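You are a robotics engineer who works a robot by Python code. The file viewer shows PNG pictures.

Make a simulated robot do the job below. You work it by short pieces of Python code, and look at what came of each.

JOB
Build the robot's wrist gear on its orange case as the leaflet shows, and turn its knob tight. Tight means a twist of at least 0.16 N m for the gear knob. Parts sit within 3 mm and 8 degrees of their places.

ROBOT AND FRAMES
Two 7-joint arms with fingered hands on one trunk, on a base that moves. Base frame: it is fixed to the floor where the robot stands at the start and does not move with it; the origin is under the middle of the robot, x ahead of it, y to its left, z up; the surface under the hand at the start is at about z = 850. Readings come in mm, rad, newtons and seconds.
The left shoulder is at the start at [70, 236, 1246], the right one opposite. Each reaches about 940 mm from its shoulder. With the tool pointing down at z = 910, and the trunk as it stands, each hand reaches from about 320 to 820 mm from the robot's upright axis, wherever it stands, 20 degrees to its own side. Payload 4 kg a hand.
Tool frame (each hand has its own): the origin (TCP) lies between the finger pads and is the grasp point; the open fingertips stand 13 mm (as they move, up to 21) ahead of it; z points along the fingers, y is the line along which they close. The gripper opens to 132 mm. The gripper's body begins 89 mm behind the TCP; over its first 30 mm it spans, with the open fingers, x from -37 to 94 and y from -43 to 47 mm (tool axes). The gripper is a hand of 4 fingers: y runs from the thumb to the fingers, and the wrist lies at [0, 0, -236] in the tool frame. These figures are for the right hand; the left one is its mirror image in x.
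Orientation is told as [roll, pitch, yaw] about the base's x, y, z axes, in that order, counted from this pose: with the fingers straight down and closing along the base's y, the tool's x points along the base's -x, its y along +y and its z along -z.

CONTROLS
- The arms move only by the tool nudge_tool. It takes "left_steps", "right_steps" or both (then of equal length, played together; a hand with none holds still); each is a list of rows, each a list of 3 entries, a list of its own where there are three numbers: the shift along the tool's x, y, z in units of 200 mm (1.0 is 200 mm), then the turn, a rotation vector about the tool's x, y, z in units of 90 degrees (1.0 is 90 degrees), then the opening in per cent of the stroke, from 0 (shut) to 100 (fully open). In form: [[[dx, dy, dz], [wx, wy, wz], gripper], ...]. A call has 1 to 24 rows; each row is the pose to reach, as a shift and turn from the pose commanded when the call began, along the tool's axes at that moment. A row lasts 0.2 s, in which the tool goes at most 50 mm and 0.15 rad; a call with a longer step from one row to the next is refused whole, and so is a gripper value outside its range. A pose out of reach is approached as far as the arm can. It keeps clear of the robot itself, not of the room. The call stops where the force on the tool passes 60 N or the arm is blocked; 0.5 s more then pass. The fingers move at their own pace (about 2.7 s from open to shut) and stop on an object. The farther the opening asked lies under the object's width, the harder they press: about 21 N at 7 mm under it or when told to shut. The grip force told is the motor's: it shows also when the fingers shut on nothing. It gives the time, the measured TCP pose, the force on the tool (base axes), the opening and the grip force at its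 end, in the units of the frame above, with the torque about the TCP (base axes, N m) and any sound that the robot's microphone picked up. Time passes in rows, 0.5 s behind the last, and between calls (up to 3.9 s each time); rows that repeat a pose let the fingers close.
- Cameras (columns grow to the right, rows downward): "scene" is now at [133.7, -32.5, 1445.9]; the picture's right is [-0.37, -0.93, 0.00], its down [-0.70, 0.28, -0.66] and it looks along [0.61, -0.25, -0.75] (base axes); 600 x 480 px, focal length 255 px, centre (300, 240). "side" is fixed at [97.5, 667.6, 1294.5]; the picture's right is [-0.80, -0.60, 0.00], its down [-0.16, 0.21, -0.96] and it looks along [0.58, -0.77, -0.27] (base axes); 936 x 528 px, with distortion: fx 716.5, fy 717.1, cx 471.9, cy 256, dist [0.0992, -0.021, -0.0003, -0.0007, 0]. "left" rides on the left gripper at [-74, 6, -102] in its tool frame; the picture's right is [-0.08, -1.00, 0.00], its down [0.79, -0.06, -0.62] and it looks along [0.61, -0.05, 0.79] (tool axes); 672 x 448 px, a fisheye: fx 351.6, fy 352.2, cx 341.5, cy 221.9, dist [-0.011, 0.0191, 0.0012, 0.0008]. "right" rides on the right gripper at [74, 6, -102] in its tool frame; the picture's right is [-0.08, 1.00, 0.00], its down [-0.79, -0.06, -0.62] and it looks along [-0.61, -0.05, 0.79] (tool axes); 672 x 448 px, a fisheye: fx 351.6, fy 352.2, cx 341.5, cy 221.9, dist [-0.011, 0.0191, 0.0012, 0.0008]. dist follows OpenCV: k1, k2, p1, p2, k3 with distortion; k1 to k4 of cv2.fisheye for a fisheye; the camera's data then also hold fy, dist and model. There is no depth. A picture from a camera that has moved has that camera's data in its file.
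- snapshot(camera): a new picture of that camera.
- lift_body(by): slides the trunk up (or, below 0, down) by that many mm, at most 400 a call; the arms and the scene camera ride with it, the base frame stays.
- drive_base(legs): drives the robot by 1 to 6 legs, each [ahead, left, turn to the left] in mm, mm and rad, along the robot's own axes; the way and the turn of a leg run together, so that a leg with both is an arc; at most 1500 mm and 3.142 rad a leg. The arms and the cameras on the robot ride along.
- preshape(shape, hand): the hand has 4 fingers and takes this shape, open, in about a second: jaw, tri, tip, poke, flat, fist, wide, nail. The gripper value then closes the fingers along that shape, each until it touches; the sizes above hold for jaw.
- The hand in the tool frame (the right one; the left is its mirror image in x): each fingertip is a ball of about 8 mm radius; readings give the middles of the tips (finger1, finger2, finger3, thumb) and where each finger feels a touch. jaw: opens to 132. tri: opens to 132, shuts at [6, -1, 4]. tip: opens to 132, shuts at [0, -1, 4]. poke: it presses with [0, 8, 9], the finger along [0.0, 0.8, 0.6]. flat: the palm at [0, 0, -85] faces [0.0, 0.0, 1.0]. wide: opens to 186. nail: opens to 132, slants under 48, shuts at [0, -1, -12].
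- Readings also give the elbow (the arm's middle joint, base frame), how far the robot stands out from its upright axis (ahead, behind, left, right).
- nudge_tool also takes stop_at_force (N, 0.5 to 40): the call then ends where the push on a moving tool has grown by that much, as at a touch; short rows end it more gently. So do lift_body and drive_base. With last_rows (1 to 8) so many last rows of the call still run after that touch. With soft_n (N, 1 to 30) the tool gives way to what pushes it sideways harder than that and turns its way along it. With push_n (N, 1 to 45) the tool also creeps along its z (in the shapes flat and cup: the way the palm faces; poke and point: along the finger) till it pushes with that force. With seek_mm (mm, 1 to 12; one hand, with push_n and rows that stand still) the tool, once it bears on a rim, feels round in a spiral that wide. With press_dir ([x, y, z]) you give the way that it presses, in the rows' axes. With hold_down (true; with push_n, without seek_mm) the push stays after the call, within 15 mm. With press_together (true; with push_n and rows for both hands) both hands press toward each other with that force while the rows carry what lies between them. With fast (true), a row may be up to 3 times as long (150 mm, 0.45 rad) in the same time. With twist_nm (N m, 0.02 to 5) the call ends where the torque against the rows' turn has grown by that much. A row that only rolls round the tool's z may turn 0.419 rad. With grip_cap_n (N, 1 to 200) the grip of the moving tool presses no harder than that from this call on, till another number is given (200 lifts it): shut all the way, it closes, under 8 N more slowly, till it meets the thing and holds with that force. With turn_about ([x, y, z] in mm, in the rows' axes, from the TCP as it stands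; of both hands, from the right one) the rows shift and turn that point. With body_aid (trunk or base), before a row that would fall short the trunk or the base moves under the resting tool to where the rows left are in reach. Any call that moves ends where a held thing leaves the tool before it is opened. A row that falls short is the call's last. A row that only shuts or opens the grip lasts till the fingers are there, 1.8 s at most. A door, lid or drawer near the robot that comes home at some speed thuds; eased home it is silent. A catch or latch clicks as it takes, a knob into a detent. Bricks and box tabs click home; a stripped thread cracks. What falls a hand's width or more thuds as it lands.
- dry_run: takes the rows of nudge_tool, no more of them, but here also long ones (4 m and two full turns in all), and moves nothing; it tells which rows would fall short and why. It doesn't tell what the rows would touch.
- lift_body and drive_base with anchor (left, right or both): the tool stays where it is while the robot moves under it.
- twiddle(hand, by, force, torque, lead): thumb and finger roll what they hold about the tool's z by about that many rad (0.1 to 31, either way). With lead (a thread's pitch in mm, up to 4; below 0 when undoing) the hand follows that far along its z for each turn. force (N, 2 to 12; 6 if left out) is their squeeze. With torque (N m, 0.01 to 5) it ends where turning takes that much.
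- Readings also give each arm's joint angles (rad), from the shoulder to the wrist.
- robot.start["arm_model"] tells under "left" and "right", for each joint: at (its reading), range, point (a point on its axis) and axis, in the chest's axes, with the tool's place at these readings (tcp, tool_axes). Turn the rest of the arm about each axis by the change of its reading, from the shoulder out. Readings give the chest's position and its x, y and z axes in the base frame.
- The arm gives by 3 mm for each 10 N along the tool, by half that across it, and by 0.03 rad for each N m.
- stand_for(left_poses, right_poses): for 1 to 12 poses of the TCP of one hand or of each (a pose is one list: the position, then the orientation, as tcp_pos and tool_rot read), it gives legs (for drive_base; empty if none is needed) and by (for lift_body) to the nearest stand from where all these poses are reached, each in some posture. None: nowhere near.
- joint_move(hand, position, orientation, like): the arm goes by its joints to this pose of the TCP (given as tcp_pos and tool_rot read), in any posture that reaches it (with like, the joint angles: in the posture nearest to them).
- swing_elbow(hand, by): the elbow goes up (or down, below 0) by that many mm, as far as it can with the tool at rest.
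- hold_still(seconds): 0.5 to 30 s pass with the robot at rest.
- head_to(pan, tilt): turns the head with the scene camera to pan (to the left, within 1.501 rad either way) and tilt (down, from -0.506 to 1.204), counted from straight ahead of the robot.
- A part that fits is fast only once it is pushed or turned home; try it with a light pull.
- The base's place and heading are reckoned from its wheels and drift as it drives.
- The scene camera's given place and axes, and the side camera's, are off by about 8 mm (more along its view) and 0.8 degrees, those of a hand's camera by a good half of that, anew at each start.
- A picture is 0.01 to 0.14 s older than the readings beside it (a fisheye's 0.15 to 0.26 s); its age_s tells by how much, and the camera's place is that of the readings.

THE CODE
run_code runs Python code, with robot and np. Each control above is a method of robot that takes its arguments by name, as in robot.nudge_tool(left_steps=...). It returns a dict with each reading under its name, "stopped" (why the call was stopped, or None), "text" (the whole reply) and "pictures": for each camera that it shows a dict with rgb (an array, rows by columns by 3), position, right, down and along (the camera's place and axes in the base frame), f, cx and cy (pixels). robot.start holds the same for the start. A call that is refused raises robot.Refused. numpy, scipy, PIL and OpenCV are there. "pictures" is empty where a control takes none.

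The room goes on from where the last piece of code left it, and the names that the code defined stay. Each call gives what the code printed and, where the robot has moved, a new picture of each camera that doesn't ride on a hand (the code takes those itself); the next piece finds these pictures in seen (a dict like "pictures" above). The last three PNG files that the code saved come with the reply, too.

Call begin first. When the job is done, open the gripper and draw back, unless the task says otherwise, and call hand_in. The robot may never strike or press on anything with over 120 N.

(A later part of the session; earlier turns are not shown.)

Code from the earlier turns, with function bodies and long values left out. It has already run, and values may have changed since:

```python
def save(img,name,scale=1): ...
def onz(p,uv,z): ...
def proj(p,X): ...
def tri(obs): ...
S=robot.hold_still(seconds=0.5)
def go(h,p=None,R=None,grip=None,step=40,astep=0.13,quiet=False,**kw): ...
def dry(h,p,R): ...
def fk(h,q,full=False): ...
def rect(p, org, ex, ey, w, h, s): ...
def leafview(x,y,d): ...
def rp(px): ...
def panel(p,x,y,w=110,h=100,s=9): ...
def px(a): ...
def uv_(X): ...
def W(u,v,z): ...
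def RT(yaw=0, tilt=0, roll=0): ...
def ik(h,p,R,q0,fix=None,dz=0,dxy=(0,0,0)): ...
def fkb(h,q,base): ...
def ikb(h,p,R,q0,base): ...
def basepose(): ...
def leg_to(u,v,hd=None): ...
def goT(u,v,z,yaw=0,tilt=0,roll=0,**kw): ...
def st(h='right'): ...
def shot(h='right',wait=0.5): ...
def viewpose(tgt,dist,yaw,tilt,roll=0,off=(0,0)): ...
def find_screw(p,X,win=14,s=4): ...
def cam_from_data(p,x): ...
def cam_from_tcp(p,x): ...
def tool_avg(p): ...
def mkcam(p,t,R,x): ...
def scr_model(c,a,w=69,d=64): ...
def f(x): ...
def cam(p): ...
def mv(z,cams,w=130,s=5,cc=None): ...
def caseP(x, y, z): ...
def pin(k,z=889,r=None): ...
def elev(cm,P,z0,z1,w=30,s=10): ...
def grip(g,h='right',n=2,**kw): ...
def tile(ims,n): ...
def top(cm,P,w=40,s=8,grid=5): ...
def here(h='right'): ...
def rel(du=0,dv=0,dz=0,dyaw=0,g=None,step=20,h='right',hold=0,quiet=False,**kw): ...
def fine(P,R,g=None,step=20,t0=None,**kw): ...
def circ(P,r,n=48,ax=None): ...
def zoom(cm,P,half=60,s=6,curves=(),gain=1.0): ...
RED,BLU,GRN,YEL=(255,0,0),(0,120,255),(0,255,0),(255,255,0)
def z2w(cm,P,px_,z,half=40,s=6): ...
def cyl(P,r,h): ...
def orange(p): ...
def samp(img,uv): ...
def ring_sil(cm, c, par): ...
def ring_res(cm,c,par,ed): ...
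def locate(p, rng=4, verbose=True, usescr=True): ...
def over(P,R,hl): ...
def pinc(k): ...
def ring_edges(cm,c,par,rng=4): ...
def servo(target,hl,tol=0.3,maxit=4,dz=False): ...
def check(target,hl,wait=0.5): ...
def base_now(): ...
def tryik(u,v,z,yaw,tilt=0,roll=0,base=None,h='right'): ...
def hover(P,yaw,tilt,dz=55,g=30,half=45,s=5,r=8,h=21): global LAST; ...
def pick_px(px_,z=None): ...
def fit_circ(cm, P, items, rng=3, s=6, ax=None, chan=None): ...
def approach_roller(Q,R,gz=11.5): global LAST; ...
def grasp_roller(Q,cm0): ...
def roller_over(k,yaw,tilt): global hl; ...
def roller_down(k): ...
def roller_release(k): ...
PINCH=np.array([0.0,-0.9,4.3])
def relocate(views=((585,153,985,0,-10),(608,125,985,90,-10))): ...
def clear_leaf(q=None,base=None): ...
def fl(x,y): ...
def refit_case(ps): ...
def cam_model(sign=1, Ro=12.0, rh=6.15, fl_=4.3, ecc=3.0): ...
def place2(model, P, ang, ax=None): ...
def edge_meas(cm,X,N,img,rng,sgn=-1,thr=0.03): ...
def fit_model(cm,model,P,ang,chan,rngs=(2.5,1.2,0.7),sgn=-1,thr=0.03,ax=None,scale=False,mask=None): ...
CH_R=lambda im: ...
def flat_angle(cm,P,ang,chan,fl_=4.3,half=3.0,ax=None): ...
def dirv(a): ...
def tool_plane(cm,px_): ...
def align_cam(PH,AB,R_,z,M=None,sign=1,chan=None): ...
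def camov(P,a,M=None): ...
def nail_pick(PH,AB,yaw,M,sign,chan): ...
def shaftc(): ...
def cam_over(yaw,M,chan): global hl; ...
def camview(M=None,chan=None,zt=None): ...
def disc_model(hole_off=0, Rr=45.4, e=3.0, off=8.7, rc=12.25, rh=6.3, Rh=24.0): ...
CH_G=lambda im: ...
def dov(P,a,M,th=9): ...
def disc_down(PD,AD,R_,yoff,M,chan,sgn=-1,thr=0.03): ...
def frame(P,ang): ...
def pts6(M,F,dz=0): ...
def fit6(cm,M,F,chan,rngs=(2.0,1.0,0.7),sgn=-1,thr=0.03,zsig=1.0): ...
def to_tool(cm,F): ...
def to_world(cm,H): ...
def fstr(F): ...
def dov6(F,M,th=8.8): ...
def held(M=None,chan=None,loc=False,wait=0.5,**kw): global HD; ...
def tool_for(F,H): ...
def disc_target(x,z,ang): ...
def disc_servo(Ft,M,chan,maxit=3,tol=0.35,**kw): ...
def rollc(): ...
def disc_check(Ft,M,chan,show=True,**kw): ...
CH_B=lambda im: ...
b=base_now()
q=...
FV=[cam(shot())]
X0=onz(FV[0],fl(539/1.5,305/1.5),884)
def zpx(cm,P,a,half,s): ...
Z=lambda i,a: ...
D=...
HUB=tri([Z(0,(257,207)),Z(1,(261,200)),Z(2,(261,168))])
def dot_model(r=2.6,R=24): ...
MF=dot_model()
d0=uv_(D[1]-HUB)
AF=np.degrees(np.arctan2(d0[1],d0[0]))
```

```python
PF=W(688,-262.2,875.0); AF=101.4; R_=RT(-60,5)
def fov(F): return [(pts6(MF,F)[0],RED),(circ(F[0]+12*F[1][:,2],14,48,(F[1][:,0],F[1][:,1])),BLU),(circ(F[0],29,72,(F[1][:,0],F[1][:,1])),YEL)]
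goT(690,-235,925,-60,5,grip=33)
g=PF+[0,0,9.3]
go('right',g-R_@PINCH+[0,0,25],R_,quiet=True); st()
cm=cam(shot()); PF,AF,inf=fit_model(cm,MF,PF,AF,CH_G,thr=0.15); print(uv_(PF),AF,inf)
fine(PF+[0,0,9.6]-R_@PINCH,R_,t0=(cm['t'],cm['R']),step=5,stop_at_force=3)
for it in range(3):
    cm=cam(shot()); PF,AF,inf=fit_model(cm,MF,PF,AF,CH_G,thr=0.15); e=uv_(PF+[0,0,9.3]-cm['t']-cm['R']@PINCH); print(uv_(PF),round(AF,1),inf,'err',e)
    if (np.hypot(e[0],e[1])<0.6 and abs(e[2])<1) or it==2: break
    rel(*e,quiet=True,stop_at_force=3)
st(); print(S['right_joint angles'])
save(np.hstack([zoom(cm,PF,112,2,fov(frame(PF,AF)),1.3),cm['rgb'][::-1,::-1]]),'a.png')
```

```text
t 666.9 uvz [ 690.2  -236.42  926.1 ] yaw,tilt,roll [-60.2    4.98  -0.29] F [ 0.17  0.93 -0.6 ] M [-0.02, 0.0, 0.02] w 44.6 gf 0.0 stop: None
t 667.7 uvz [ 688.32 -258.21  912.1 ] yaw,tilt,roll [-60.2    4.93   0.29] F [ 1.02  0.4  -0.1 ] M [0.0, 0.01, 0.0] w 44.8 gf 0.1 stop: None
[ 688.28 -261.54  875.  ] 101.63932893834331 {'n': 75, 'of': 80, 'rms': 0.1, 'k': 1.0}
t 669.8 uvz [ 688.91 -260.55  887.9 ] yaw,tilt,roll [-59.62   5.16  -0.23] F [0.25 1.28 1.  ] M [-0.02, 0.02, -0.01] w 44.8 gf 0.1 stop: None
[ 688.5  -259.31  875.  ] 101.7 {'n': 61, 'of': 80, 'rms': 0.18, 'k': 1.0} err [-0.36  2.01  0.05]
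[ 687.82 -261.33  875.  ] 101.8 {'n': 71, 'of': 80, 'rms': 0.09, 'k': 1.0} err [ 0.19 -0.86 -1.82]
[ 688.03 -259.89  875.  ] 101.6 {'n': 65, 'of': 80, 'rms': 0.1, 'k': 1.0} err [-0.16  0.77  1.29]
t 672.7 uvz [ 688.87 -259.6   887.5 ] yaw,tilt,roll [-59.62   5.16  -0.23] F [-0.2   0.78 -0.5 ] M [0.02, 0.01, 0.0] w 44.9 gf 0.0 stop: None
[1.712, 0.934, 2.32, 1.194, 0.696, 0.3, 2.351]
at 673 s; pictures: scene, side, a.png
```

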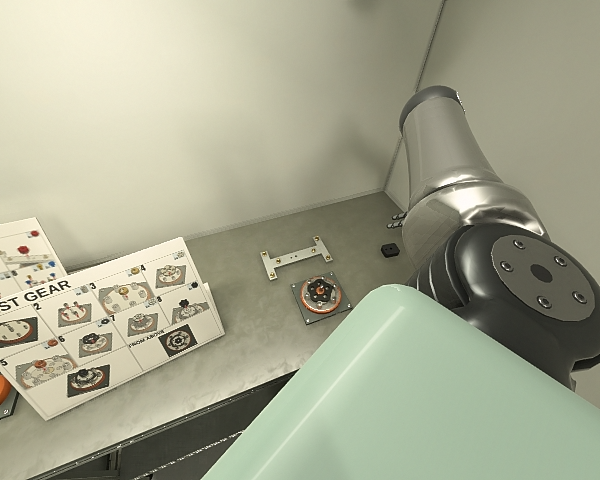

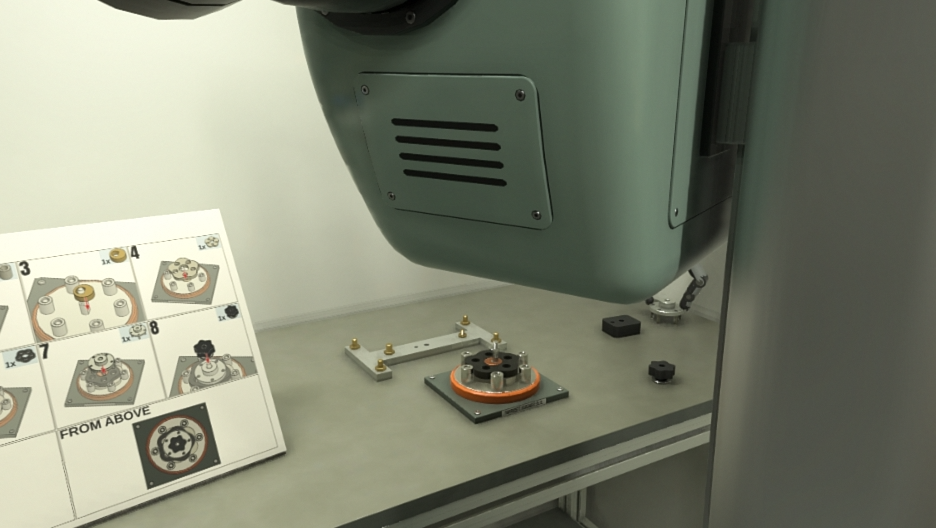

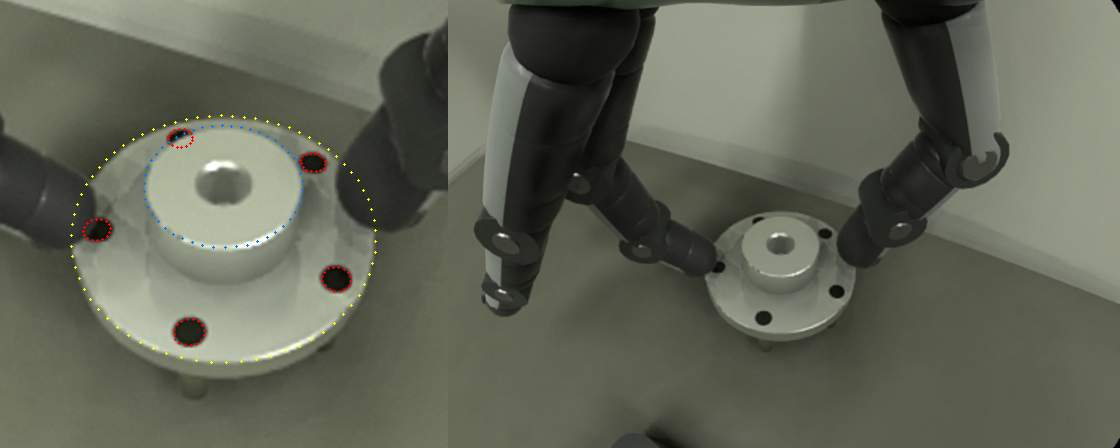

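```python
F,inf=fit6(cm,MF,frame(PF,AF),CH_G,thr=0.15,zsig=5); H=to_tool(cm,F); print(fstr(F),inf,H[0])
up=cm['R'].T@np.array([0,0,1.]); hgt=(PINCH-H[0])@up; print('ball centre over plate',hgt)
if hgt<9.2: rel(dz=9.6-hgt,quiet=True); cm=cam(shot()); F,inf=fit6(cm,MF,frame(PF,AF),CH_G,thr=0.15,zsig=5); H=to_tool(cm,F); print(H[0],(PINCH-H[0])@up)
grip(10,n=3,grip_cap_n=10); st(); print(S['right_fingertips'])
cm=cam(shot()); F,inf=fit6(cm,MF,to_world(cm,H),CH_G,thr=0.15,zsig=2); HD=to_tool(cm,F); print(fstr(F),inf,HD[0])
rel(dz=14,step=3)
cm,F=held(MF,CH_G,thr=0.15,wait=1)
save(zoom(cm,F[0],112,2.6,fov(F),1.3),'a.png')
```

```text
pos [ 688.23 -260.42  874.18] ang 101.6 lean(u,v) [-0.05 -0.09] {'n': 67, 'of': 80, 'rms': 0.09} [ 0.98 -0.71 13.07]
ball centre over plate 8.820699513015388
[ 0.97 -0.74 13.05] 8.804548987935314
t 674.8 uvz [ 689.13 -259.18  888.8 ] yaw,tilt,roll [-59.62   5.16  -0.23] F [ 0.38  0.68 -0.4 ] M [0.0, -0.01, 0.0] w 36.9 gf 10.0 stop: None
    ['right_touch: [-, [3.1, 26.8, 13.5], -, [-3.1, -31.2, 13.0]]']
[[22.6, 90.6, -3.2], [0.3, 27.0, 5.6], [-23.1, 92.0, -4.1], [-0.2, -28.1, 3.8]]
pos [ 686.85 -261.2   875.19] ang 102.0 lean(u,v) [ 0.41 -0.27] {'n': 57, 'of': 80, 'rms': 0.09} [ 1.04 -1.74 13.44]
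t 676.6 uvz [ 689.18 -260.13  902.5 ] yaw,tilt,roll [-59.62   5.16  -0.23] F [ 0.32  0.02 -0.9 ] M [-0.01, 0.01, 0.02] w 36.9 gf 10.4 stop: None
    ['right_touch: [-, [4.6, 27.6, 14.4], -, [-2.7, -30.8, 14.4]]']
t 677.6 pos [ 687.3  -261.53  889.08] ang 102.1 lean(u,v) [ 0.7  -0.19] {'n': 57, 'of': 80, 'rms': 0.08} in tool [ 1.02 -1.73 13.48] mF [ 0.1  -0.14 -0.97] gf 10.2
at 678 s; pictures: scene, side, a.png
```

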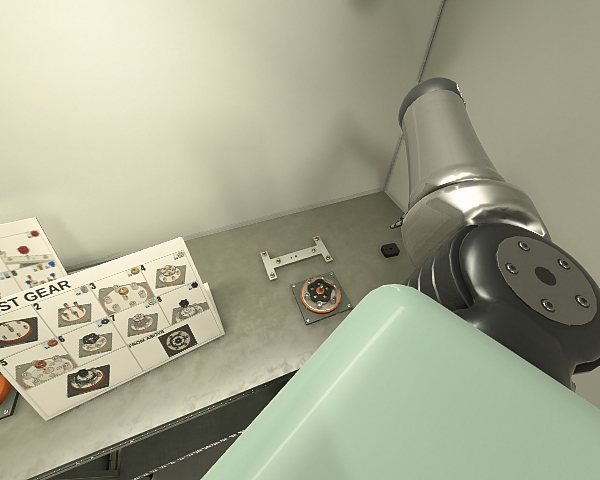

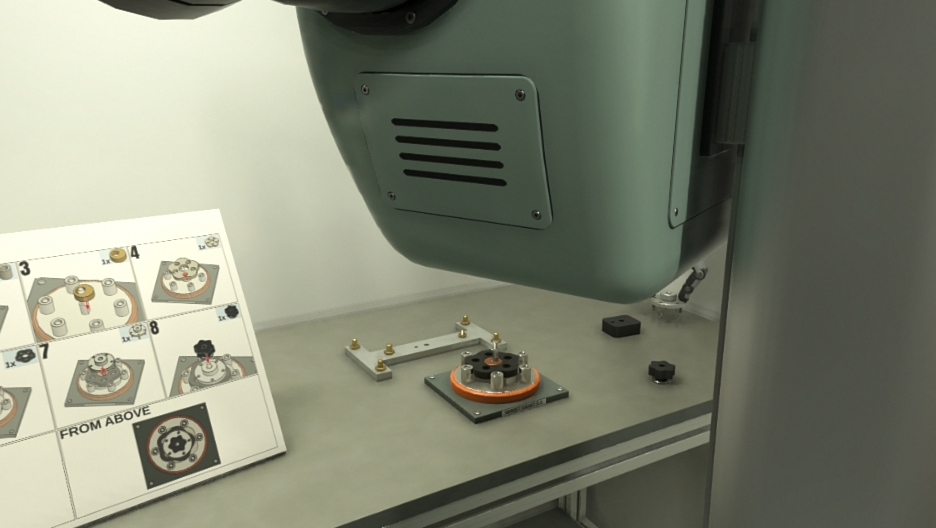

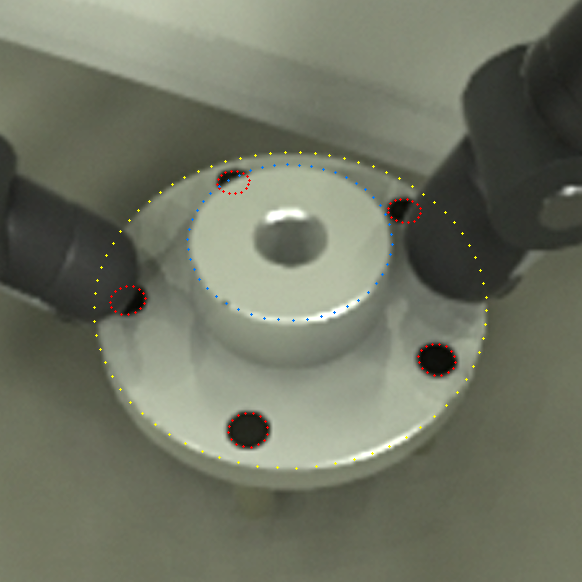

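```python
rel(dz=-15.5,step=1,stop_at_force=2)
grip(33); st()
def fl_height():
    global PF,AF
    cm=cam(shot()); PF,AF,inf=fit_model(cm,MF,PF,AF,CH_G,thr=0.15); F,inf=fit6(cm,MF,frame(PF,AF),CH_G,thr=0.15,zsig=5); H=to_tool(cm,F); up=cm['R'].T@np.array([0,0,1.])
    e=uv_(cm['R']@(H[0]-PINCH)); print('plate centre from pinch',e,inf); return cm,H,e
rel(dz=4,quiet=True)
for it in range(4):
    cm,H,e=fl_height()
    if np.hypot(e[0],e[1])<0.9 and 10.2<-e[2]<11.1: break
    rel(e[0],e[1],e[2]+10.6,quiet=True)
```

```text
t 681.6 uvz [ 689.37 -259.51  888.2 ] yaw,tilt,roll [-59.62   5.16  -0.23] F [ 0.78  0.2  -1.5 ] M [0.01, -0.02, 0.03] w 36.9 gf 10.2 stop: stopped in row 16 (right hand): the force on the tool changed by as much as was asked; the commanded pose now lies on the row's line, as far along as the tool got
    ['right_touch: [-, [4.6, 26.4, 13.7], -, [-2.8, -30.3, 14.5]]', "stopped in row 16 (right hand): the force on the tool changed by as much as was asked; the commanded pose now lies on the row's line, as far along as the tool got"]
t 682.9 uvz [ 688.68 -260.22  887.5 ] yaw,tilt,roll [-59.62   5.16  -0.23] F [-0.46  0.36 -0.3 ] M [0.0, -0.03, 0.01] w 43.6 gf 0.1 stop: None
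plate centre from pinch [ -1.8   -0.15 -13.1 ] {'n': 74, 'of': 80, 'rms': 0.09}
plate centre from pinch [  0.26   0.24 -10.84] {'n': 69, 'of': 80, 'rms': 0.07}
at 685 s; pictures: scene, side
```

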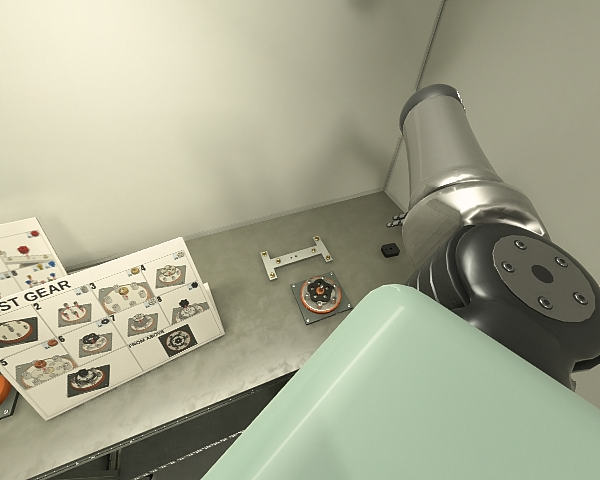

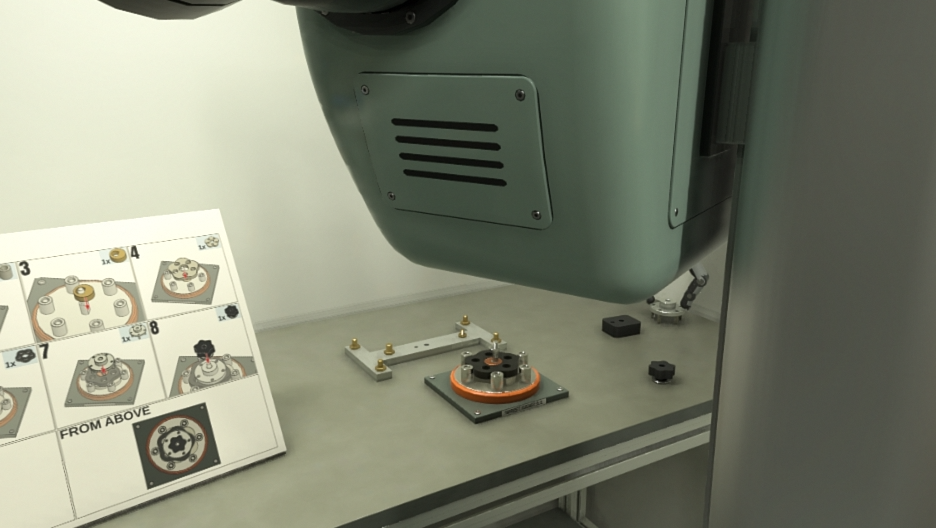

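```python
grip(24); st()
rel(dz=-3,step=0.6,stop_at_force=1.8)
grip(10,n=3,grip_cap_n=8); st(); print(S['right_fingertips'])
cm=cam(shot()); F,inf=fit6(cm,MF,to_world(cm,(H[0]-[0,0,1],H[1])),CH_G,thr=0.15,zsig=2); HD=to_tool(cm,F); print(fstr(F),inf,HD[0])
rel(dz=14,step=3)
cm,F=held(MF,CH_G,thr=0.15,wait=1.5)
save(zoom(cm,F[0],112,2.6,fov(F),1.3),'a.png')
```

```text
t 686.5 uvz [ 687.31 -261.39  890.4 ] yaw,tilt,roll [-59.62   5.16  -0.23] F [-0.51 -0.63  1.3 ] M [0.0, -0.01, -0.01] w 30.4 gf 0.1 stop: None
    ['right_touch: [-, [5.7, 23.1, 15.2], -, -]']
t 688.0 uvz [ 687.21 -259.5   889.3 ] yaw,tilt,roll [-59.62   5.16  -0.23] F [-0.56 -0.76  1.  ] M [0.01, 0.01, 0.02] w 33.8 gf 0.0 stop: stopped in row 5 (right hand): the force on the tool changed by as much as was asked; the commanded pose now lies on the row's line, as far along as the tool got
    ['right_touch: [-, [4.2, 24.1, 13.8], -, -]', "stopped in row 5 (right hand): the force on the tool changed by as much as was asked; the commanded pose now lies on the row's line, as far along as the tool got"]
t 693.5 uvz [ 687.12 -259.54  889.4 ] yaw,tilt,roll [-59.62   5.16  -0.23] F [ 0.04 -0.09  0.6 ] M [-0.02, 0.04, 0.0] w 32.1 gf 0.1 stop: None
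    ['right_touch: [-, -, -, [5.3, -27.4, 14.4]]']
[[23.6, 103.1, -12.5], [-0.1, 23.8, 5.5], [-22.5, 96.1, -6.6], [0.7, -25.6, 4.0]]
pos [ 685.95 -261.47  874.31] ang 103.2 lean(u,v) [0.37 0.26] {'n': 53, 'of': 80, 'rms': 0.09} [ 0.41 -1.67 15.6 ]
t 695.7 uvz [ 686.84 -259.65  904.3 ] yaw,tilt,roll [-59.62   5.16  -0.23] F [0.52 0.31 0.6 ] M [-0.01, 0.01, -0.02] w 31.7 gf 0.1 stop: None
t 697.2 pos [ 685.9  -259.83  888.2 ] ang 85.7 lean(u,v) [-41.28  23.33] {'n': 12, 'of': 80, 'rms': 0.12} in tool [ 2.07 -0.93 15.71] mF [ 0.    0.04 -0.2 ] gf 0.0
at 697 s; pictures: scene, side, a.png
```

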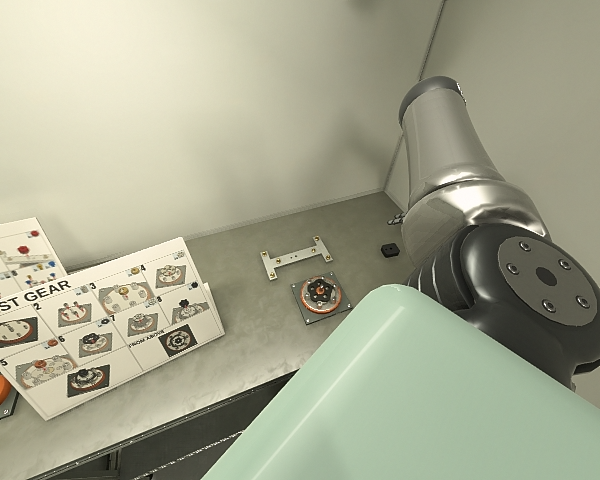

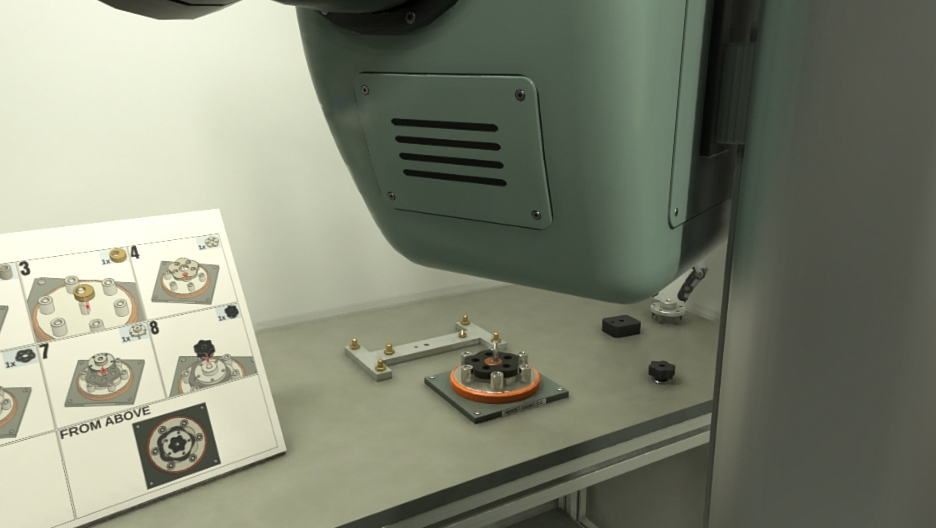

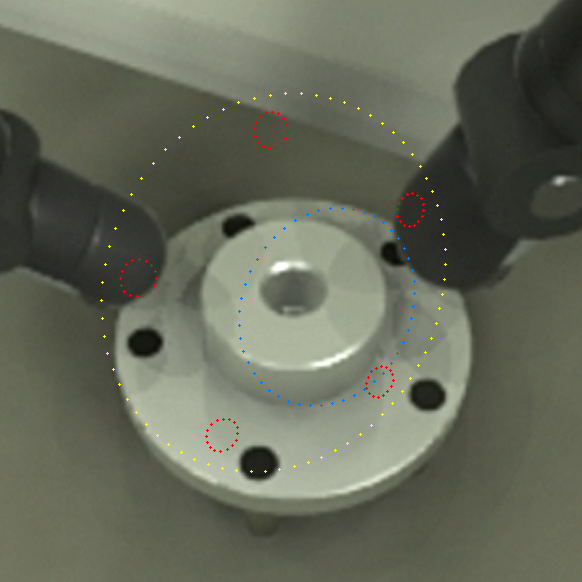

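```python
print(S['text'].split('head pan')[1])
rel(dz=12,g=36); grip(36); st()
grip(10); st()
grip(34); st()
```

```text
, tilt: [-0.799, 0.85]
t 700.2 uvz [ 686.52 -260.74  916.6 ] yaw,tilt,roll [-59.51   5.16  -0.23] F [-0.28 -0.65 -0.3 ] M [-0.01, 0.0, -0.01] w 47.0 gf 0.2 stop: None
t 700.7 uvz [ 686.39 -260.68  916.6 ] yaw,tilt,roll [-59.62   5.16  -0.23] F [-0.19 -0.07  0.5 ] M [-0.03, 0.02, -0.01] w 47.2 gf 0.0 stop: None
t 702.8 uvz [ 686.42 -260.78  916.5 ] yaw,tilt,roll [-59.62   5.16  -0.23] F [-0.67 -0.48 -0.2 ] M [0.02, 0.03, -0.02] w 12.5 gf 0.1 stop: None
t 704.2 uvz [ 686.42 -260.78  916.5 ] yaw,tilt,roll [-59.62   5.16  -0.23] F [-0.04  0.09 -0.3 ] M [0.0, 0.02, 0.0] w 43.2 gf 0.1 stop: None
at 704 s; pictures: scene, side
```

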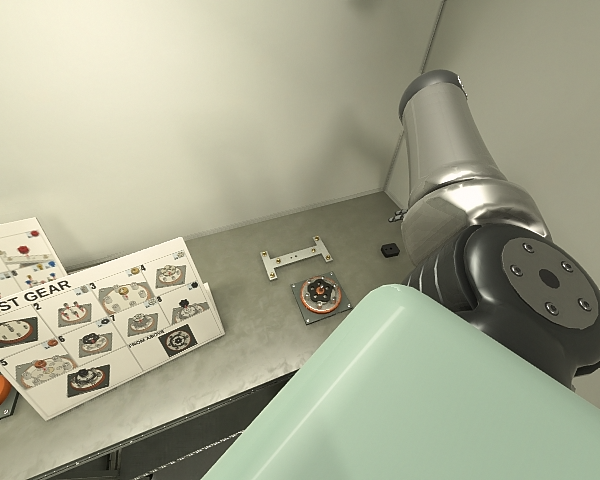

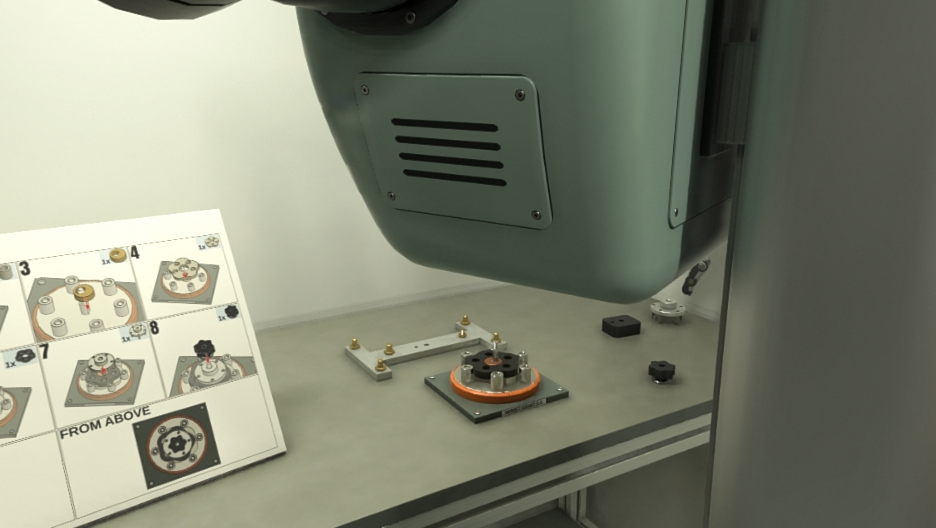

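```python
R_=RT(-60,1.5,1.0); PF[2]=874.6
fine(PF+[0,0,15]-R_@PINCH,R_,step=5,stop_at_force=3)
for it in range(5):
    cm,H,e=fl_height()
    if np.hypot(e[0],e[1])<0.9 and 11.2<-e[2]<12.0: break
    rel(e[0],e[1],e[2]+11.6,quiet=True)
grip(10,n=3,grip_cap_n=6); st(); print(S['right_fingertips'])
cm=cam(shot()); F,inf=fit6(cm,MF,to_world(cm,H),CH_G,thr=0.15,zsig=2); HD=to_tool(cm,F); print(fstr(F),inf,HD[0])
save(zoom(cm,F[0],112,2.6,fov(F),1.3),'a.png')
```

```text
t 705.6 uvz [ 687.87 -259.24  893.3 ] yaw,tilt,roll [-60.08   1.66   1.09] F [ 0.13 -0.06  0.8 ] M [-0.05, -0.01, -0.02] w 43.2 gf 0.0 stop: None
plate centre from pinch [ -1.25  -1.32 -15.1 ] {'n': 75, 'of': 80, 'rms': 0.07}
plate centre from pinch [  0.56   0.69 -11.78] {'n': 74, 'of': 80, 'rms': 0.08}
t 708.8 uvz [ 685.66 -260.75  891.  ] yaw,tilt,roll [-60.2    1.66   1.09] F [-0.08 -0.35 -0.2 ] M [0.02, 0.03, -0.02] w 25.6 gf 3.3 stop: None
    ['right_touch: [-, [1.4, 13.9, 5.0], -, [-0.2, -13.6, 4.1]]']
[[23.1, 88.9, -1.8], [-0.3, 19.9, 4.6], [-22.8, 92.5, -5.2], [-0.4, -22.2, 4.2]]
pos [ 685.58 -260.57  874.36] ang 104.7 lean(u,v) [0.21 0.26] {'n': 55, 'of': 80, 'rms': 0.1} [ 0.84 -0.22 16.03]
at 709 s; pictures: scene, side, a.png
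```

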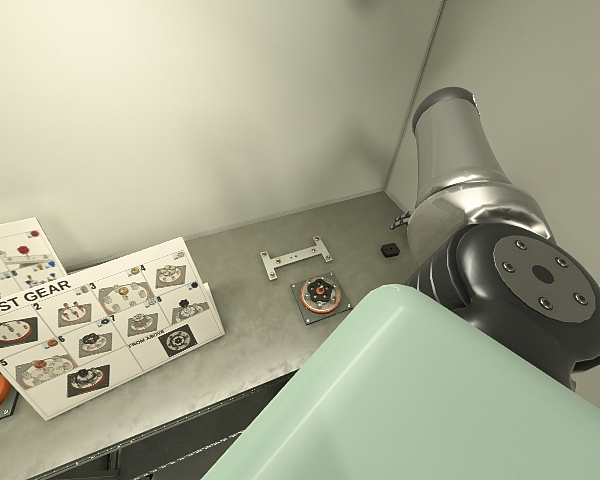

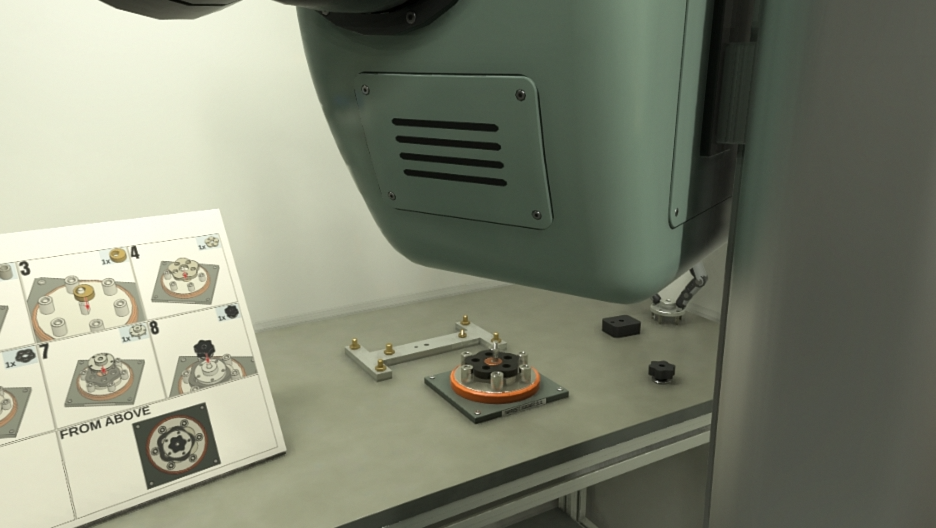

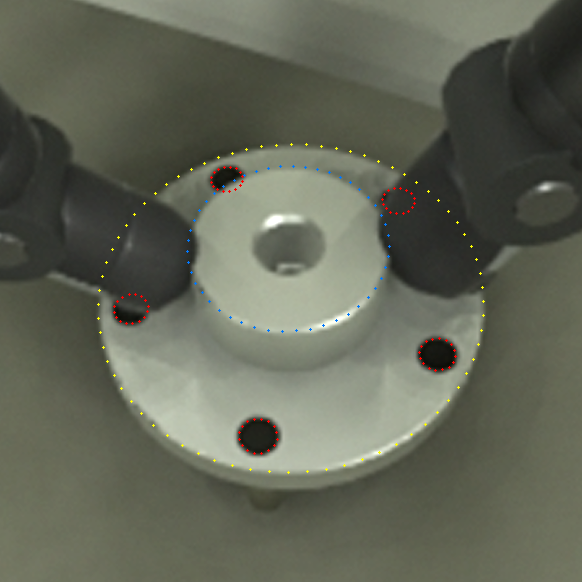

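```python
grip(10,n=4,push_n=7); st()
rel(dz=16,step=3); print(S['right_fingertips'])
cm,F=held(MF,CH_G,thr=0.15,wait=1); cm,F=held(MF,CH_G,thr=0.15,wait=2)
save(zoom(cm,F[0],112,2.2,fov(F),1.3),'a.png')
```

```text
t 710.6 uvz [ 686.63 -261.02  887.8 ] yaw,tilt,roll [-60.14   1.38   1.09] F [-0.47 -0.72  5.  ] M [0.0, 0.08, 0.02] w 26.5 gf 6.0 stop: None
    ['right_touch: [-, [1.6, 14.9, 5.4], -, [2.7, -18.5, 8.1]]']
t 712.3 uvz [ 686.73 -261.84  903.9 ] yaw,tilt,roll [-60.25   1.43   1.2 ] F [-0.15 -0.17 -1.1 ] M [0.01, -0.02, -0.01] w 24.4 gf 5.9 stop: None
    ['right_touch: [-, [1.2, 14.6, 5.5], -, [-0.3, -13.4, 4.5]]']
[[23.5, 84.8, 1.0], [-0.4, 19.1, 5.5], [-23.3, 84.5, 0.5], [-0.1, -22.3, 2.7]]
t 713.3 pos [ 686.56 -260.58  887.27] ang 106.2 lean(u,v) [0.24 0.53] {'n': 56, 'of': 80, 'rms': 0.1} in tool [ 0.99  0.18 16.07] mF [ 0.06  0.07 -1.12] gf 6.1
t 715.3 pos [ 686.58 -260.59  887.34] ang 106.2 lean(u,v) [0.13 0.82] {'n': 56, 'of': 80, 'rms': 0.1} in tool [ 0.97  0.19 16.01] mF [-0.07 -0.08 -0.94] gf 5.9
at 715 s; pictures: scene, side, a.png
```

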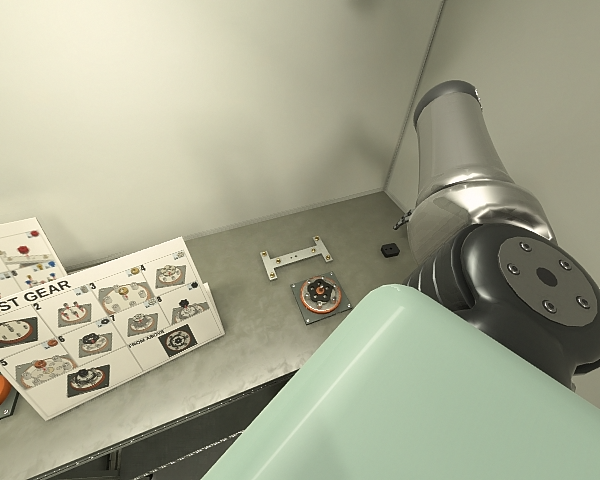

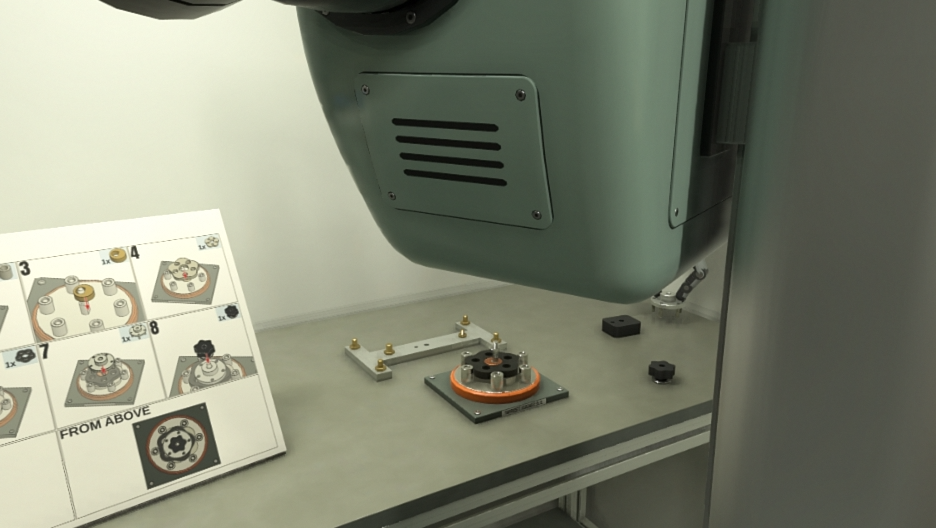

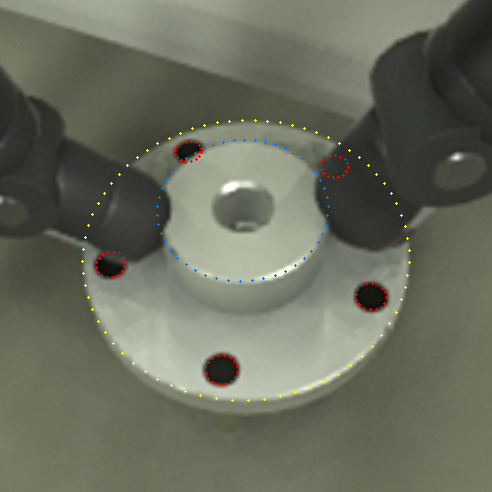

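```python
import inspect
print(st())
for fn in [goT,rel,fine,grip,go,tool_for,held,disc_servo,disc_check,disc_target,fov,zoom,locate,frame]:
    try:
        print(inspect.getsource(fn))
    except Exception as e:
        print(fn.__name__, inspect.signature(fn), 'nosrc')
print(HD, MF)
```

```text
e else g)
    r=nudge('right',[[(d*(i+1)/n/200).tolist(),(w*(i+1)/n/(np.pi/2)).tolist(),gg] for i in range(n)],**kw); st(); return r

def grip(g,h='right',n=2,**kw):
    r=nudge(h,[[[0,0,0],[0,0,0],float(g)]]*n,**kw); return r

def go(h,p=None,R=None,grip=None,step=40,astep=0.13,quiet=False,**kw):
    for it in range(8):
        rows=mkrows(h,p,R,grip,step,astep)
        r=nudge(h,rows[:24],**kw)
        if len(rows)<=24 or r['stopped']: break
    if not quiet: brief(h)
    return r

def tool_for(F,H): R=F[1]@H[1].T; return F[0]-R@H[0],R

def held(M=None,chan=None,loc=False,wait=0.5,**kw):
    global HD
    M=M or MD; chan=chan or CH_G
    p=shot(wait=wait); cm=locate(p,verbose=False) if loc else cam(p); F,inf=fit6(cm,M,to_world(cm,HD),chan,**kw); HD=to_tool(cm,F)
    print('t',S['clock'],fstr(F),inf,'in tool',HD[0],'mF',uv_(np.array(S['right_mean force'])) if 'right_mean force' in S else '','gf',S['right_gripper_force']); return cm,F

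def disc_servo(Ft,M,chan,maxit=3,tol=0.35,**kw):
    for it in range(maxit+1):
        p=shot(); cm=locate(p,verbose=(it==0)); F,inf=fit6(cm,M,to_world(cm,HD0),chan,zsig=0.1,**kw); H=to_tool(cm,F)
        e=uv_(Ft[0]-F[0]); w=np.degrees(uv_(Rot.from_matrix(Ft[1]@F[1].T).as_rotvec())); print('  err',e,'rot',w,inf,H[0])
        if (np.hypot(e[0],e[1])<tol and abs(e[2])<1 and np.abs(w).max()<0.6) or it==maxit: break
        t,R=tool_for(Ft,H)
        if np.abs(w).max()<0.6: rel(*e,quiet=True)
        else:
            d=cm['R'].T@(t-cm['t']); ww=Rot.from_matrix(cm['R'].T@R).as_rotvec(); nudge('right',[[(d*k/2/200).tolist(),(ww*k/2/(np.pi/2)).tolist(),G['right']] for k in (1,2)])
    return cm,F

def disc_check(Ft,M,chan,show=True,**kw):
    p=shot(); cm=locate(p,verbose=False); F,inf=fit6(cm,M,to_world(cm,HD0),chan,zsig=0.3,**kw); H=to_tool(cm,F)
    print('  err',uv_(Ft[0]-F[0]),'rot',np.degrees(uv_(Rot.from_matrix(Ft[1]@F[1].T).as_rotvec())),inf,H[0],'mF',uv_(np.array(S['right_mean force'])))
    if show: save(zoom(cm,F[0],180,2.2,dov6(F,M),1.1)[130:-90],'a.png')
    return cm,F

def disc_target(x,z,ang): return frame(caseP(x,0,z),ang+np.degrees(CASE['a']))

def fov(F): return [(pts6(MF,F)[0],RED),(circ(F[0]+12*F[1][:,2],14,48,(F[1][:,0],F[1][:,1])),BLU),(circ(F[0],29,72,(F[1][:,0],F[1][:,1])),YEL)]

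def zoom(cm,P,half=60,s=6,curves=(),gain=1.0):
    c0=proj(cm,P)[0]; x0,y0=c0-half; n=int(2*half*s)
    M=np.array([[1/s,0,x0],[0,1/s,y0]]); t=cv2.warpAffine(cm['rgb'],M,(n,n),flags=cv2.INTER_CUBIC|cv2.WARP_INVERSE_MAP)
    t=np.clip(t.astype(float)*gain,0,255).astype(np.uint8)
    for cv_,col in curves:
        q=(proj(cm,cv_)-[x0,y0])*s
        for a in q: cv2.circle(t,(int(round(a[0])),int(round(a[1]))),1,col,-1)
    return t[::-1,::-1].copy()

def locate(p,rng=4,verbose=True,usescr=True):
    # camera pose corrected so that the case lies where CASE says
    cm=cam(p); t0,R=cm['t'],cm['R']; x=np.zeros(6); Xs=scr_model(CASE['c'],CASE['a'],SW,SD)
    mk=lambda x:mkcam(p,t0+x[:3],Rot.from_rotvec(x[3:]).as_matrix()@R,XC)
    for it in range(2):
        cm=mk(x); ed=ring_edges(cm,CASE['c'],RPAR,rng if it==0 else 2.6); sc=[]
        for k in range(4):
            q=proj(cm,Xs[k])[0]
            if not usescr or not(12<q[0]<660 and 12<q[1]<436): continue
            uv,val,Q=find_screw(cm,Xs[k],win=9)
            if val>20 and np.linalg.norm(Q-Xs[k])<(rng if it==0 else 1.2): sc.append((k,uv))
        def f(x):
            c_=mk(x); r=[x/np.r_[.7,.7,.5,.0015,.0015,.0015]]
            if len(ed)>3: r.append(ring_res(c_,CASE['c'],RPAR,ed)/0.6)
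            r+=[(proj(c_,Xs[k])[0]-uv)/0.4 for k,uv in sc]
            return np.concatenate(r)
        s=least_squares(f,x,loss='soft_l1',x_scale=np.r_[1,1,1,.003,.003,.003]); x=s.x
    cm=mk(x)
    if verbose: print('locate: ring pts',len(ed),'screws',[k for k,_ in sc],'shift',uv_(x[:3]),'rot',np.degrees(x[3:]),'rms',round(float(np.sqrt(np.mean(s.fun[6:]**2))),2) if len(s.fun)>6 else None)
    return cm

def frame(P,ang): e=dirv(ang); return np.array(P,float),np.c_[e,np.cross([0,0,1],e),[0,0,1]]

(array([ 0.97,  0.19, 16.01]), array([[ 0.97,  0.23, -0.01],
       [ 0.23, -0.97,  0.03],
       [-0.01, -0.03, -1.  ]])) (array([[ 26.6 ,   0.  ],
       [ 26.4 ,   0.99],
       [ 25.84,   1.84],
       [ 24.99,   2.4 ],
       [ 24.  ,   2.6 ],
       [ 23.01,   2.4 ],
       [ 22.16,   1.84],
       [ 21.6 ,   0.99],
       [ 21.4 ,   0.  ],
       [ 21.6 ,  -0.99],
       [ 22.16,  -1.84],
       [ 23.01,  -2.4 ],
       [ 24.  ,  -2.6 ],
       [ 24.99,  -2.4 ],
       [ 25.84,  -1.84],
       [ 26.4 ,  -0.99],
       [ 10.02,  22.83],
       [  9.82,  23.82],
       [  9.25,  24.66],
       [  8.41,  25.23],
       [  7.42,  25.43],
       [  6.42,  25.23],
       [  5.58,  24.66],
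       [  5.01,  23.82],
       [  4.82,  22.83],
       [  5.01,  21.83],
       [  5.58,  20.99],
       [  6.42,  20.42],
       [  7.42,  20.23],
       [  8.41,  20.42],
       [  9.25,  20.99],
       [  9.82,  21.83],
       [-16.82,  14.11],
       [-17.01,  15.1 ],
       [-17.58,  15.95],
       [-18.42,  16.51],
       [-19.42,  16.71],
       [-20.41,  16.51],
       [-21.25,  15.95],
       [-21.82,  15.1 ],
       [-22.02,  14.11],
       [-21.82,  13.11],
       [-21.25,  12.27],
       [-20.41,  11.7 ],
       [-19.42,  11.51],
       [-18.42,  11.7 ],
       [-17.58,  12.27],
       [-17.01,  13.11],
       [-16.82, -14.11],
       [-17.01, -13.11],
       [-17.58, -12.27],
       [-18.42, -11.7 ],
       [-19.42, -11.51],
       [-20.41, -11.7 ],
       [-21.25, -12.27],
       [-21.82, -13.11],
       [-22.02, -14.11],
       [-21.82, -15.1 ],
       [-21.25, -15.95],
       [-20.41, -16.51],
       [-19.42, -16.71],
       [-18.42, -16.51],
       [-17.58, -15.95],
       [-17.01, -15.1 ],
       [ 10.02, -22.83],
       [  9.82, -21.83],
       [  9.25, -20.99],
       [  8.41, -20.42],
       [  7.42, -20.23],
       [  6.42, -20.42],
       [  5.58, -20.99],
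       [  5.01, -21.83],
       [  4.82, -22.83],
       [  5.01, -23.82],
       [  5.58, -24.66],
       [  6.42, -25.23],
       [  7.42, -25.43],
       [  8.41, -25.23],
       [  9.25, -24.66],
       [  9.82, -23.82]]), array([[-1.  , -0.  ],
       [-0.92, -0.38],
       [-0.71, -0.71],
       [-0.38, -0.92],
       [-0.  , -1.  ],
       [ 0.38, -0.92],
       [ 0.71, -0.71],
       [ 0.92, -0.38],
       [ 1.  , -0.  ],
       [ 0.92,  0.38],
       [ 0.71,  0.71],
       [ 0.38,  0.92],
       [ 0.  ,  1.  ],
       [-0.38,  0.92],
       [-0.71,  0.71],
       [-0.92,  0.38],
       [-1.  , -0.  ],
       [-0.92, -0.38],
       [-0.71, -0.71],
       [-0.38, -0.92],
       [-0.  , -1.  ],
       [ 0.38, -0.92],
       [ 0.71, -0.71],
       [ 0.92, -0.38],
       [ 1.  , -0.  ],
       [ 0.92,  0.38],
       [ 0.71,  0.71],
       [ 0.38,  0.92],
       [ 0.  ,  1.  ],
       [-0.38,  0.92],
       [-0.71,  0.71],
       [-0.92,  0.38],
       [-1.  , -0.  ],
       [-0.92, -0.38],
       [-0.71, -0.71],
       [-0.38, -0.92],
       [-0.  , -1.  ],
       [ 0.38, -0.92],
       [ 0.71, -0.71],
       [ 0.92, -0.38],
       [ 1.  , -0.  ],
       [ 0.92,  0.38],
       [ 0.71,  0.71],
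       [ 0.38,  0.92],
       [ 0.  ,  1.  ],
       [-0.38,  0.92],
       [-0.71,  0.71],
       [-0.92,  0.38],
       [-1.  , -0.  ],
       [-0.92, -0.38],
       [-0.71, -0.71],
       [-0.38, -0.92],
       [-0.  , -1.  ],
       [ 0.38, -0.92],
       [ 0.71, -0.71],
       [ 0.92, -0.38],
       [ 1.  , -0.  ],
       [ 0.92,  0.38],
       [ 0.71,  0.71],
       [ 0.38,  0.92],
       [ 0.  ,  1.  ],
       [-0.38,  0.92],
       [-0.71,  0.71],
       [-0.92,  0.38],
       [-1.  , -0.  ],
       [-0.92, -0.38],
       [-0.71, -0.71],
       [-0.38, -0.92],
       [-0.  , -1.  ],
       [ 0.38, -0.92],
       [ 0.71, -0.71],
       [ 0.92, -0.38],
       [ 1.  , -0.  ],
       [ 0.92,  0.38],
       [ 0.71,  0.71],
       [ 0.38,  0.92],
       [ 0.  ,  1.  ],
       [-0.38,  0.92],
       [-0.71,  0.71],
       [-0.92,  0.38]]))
at 715 s; pictures: none, as the robot has not moved
```

```python
st()
print(S.keys())
```

```text
t 715.3 uvz [ 686.68 -261.97  903.7 ] yaw,tilt,roll [-60.25   1.43   1.2 ] F [ 0.98 -0.58 -1.9 ] M [0.03, -0.03, -0.02] w 24.0 gf 5.9 stop: None
    ['right_touch: [-, [0.9, 14.4, 4.6], -, [-0.5, -13.5, 4.5]]']
dict_keys(['stopped', 'text', 'clock', 'left_tcp_pos', 'left_tool_rot', 'left_contact_force', 'left_mean force', 'left_moment', 'left_width', 'left_gripper_force', 'left_shape', 'left_fingertips', 'left_joint angles', 'left_elbow', 'right_tcp_pos', 'right_tool_rot', 'right_contact_force', 'right_mean force', 'right_moment', 'right_width', 'right_gripper_force', 'right_shape', 'right_fingertips', 'right_touch', 'right_joint angles', 'right_elbow', 'trunk travel left (down, up)', 'robot x, y, heading', 'stands out', 'chest position', 'chest axes', 'head pan, tilt', 'pictures'])
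at 715 s; pictures: none, as the robot has not moved
```

```python
rel(0,10,30,step=8)
rel(0,40,45,step=10)
cm,F=held(MF,CH_G,thr=0.15)
save(zoom(cm,F[0],180,2.2,fov(F),1.2),'a.png')
```

```text
t 716.6 uvz [ 686.38 -251.34  932.7 ] yaw,tilt,roll [-60.25   1.43   1.2 ] F [-0.87  0.84 -0.9 ] M [0.01, -0.02, 0.02] w 24.0 gf 6.2 stop: None
    ['right_touch: [-, [0.4, 14.6, 4.7], -, [0.3, -13.8, 4.1]]']
t 718.4 uvz [ 687.49 -210.85  979.4 ] yaw,tilt,roll [-60.25   1.43   1.2 ] F [-0.52  0.23 -0.5 ] M [-0.02, 0.01, 0.02] w 24.0 gf 6.1 stop: None
    ['right_touch: [-, [0.8, 14.6, 4.7], -, [0.2, -14.4, 3.5]]']
t 718.9 pos [ 687.08 -209.66  963.54] ang 106.3 lean(u,v) [0.03 0.63] {'n': 57, 'of': 80, 'rms': 0.1} in tool [ 1.12  0.21 15.87] mF [-0.31  0.14 -1.15] gf 6.4
at 719 s; pictures: scene, side, a.png
```

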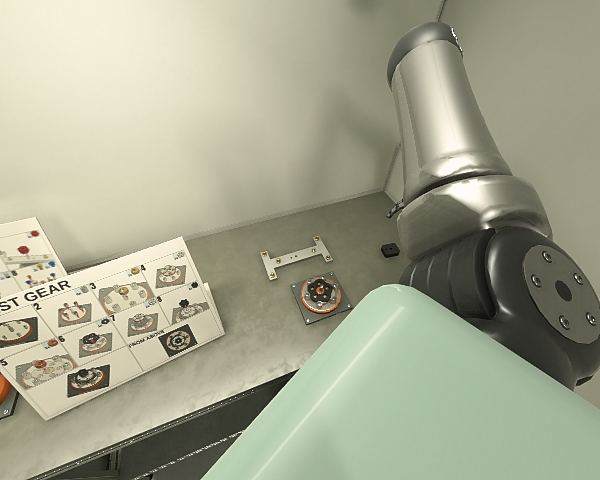

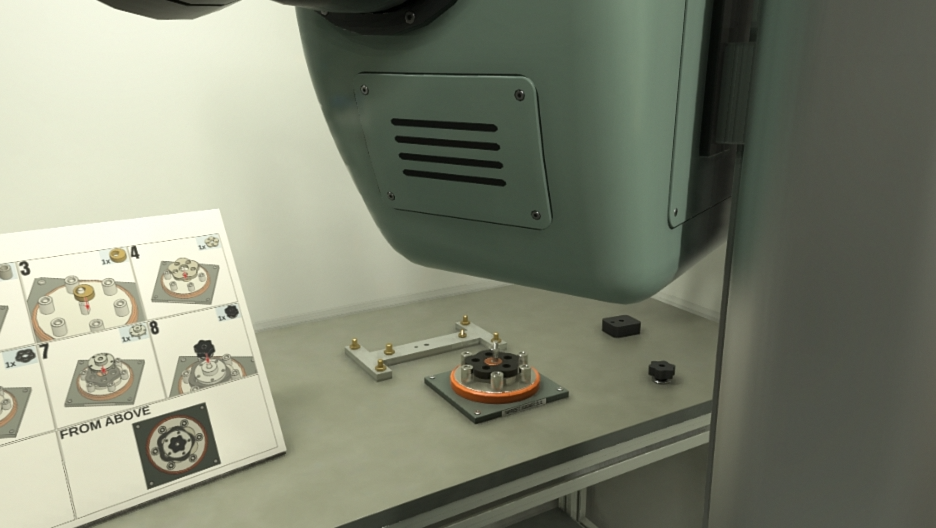

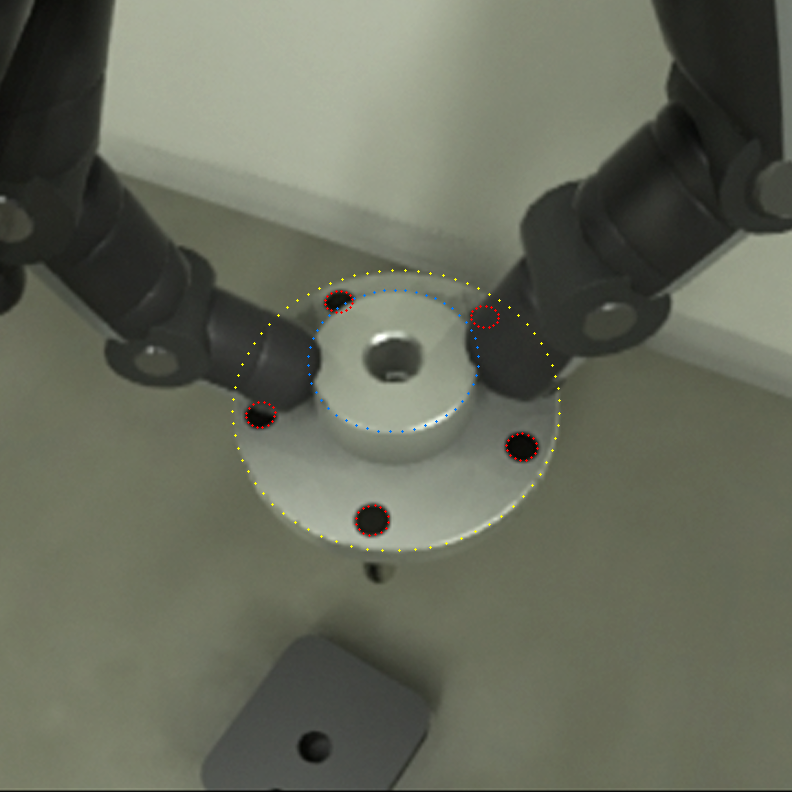

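```python
HD0=HD
Ft=frame(caseP(0,0,962),125.4)
t_,R_=tool_for(Ft,HD)
print(uv_(t_))
dry('right',t_,R_)
go('right',t_,R_,step=12,astep=0.05,quiet=True); st()
cm,F=held(MF,CH_G,thr=0.15)
save(zoom(cm,F[0],200,2.0,fov(F),1.1),'a.png')
```

```text
[608.4  148.62 977.88]
every row is in reach
right fingertips at the last pose, as now bent (base frame): [[676.0, -27.0, 975.0], [636.0, -74.0, 972.0], [698.0, -68.0, 975.0], [599.0, -93.0, 973.0]]
t 726.6 uvz [609.79 150.3  977.5 ] yaw,tilt,roll [-40.77   0.97   1.2 ] F [-0.86 -0.55 -0.9 ] M [0.0, -0.01, 0.0] w 24.0 gf 5.4 stop: None
    ['right_touch: [-, [0.9, 13.9, 5.6], -, [-0.2, -14.0, 3.5]]']
t 727.1 pos [609.78 150.76 961.35] ang 126.0 lean(u,v) [0.3  0.26] {'n': 57, 'of': 80, 'rms': 0.09} in tool [ 1.15  0.25 15.81] mF [-0.22  0.37 -0.96] gf 6.1
at 727 s; pictures: scene, side, a.png
```

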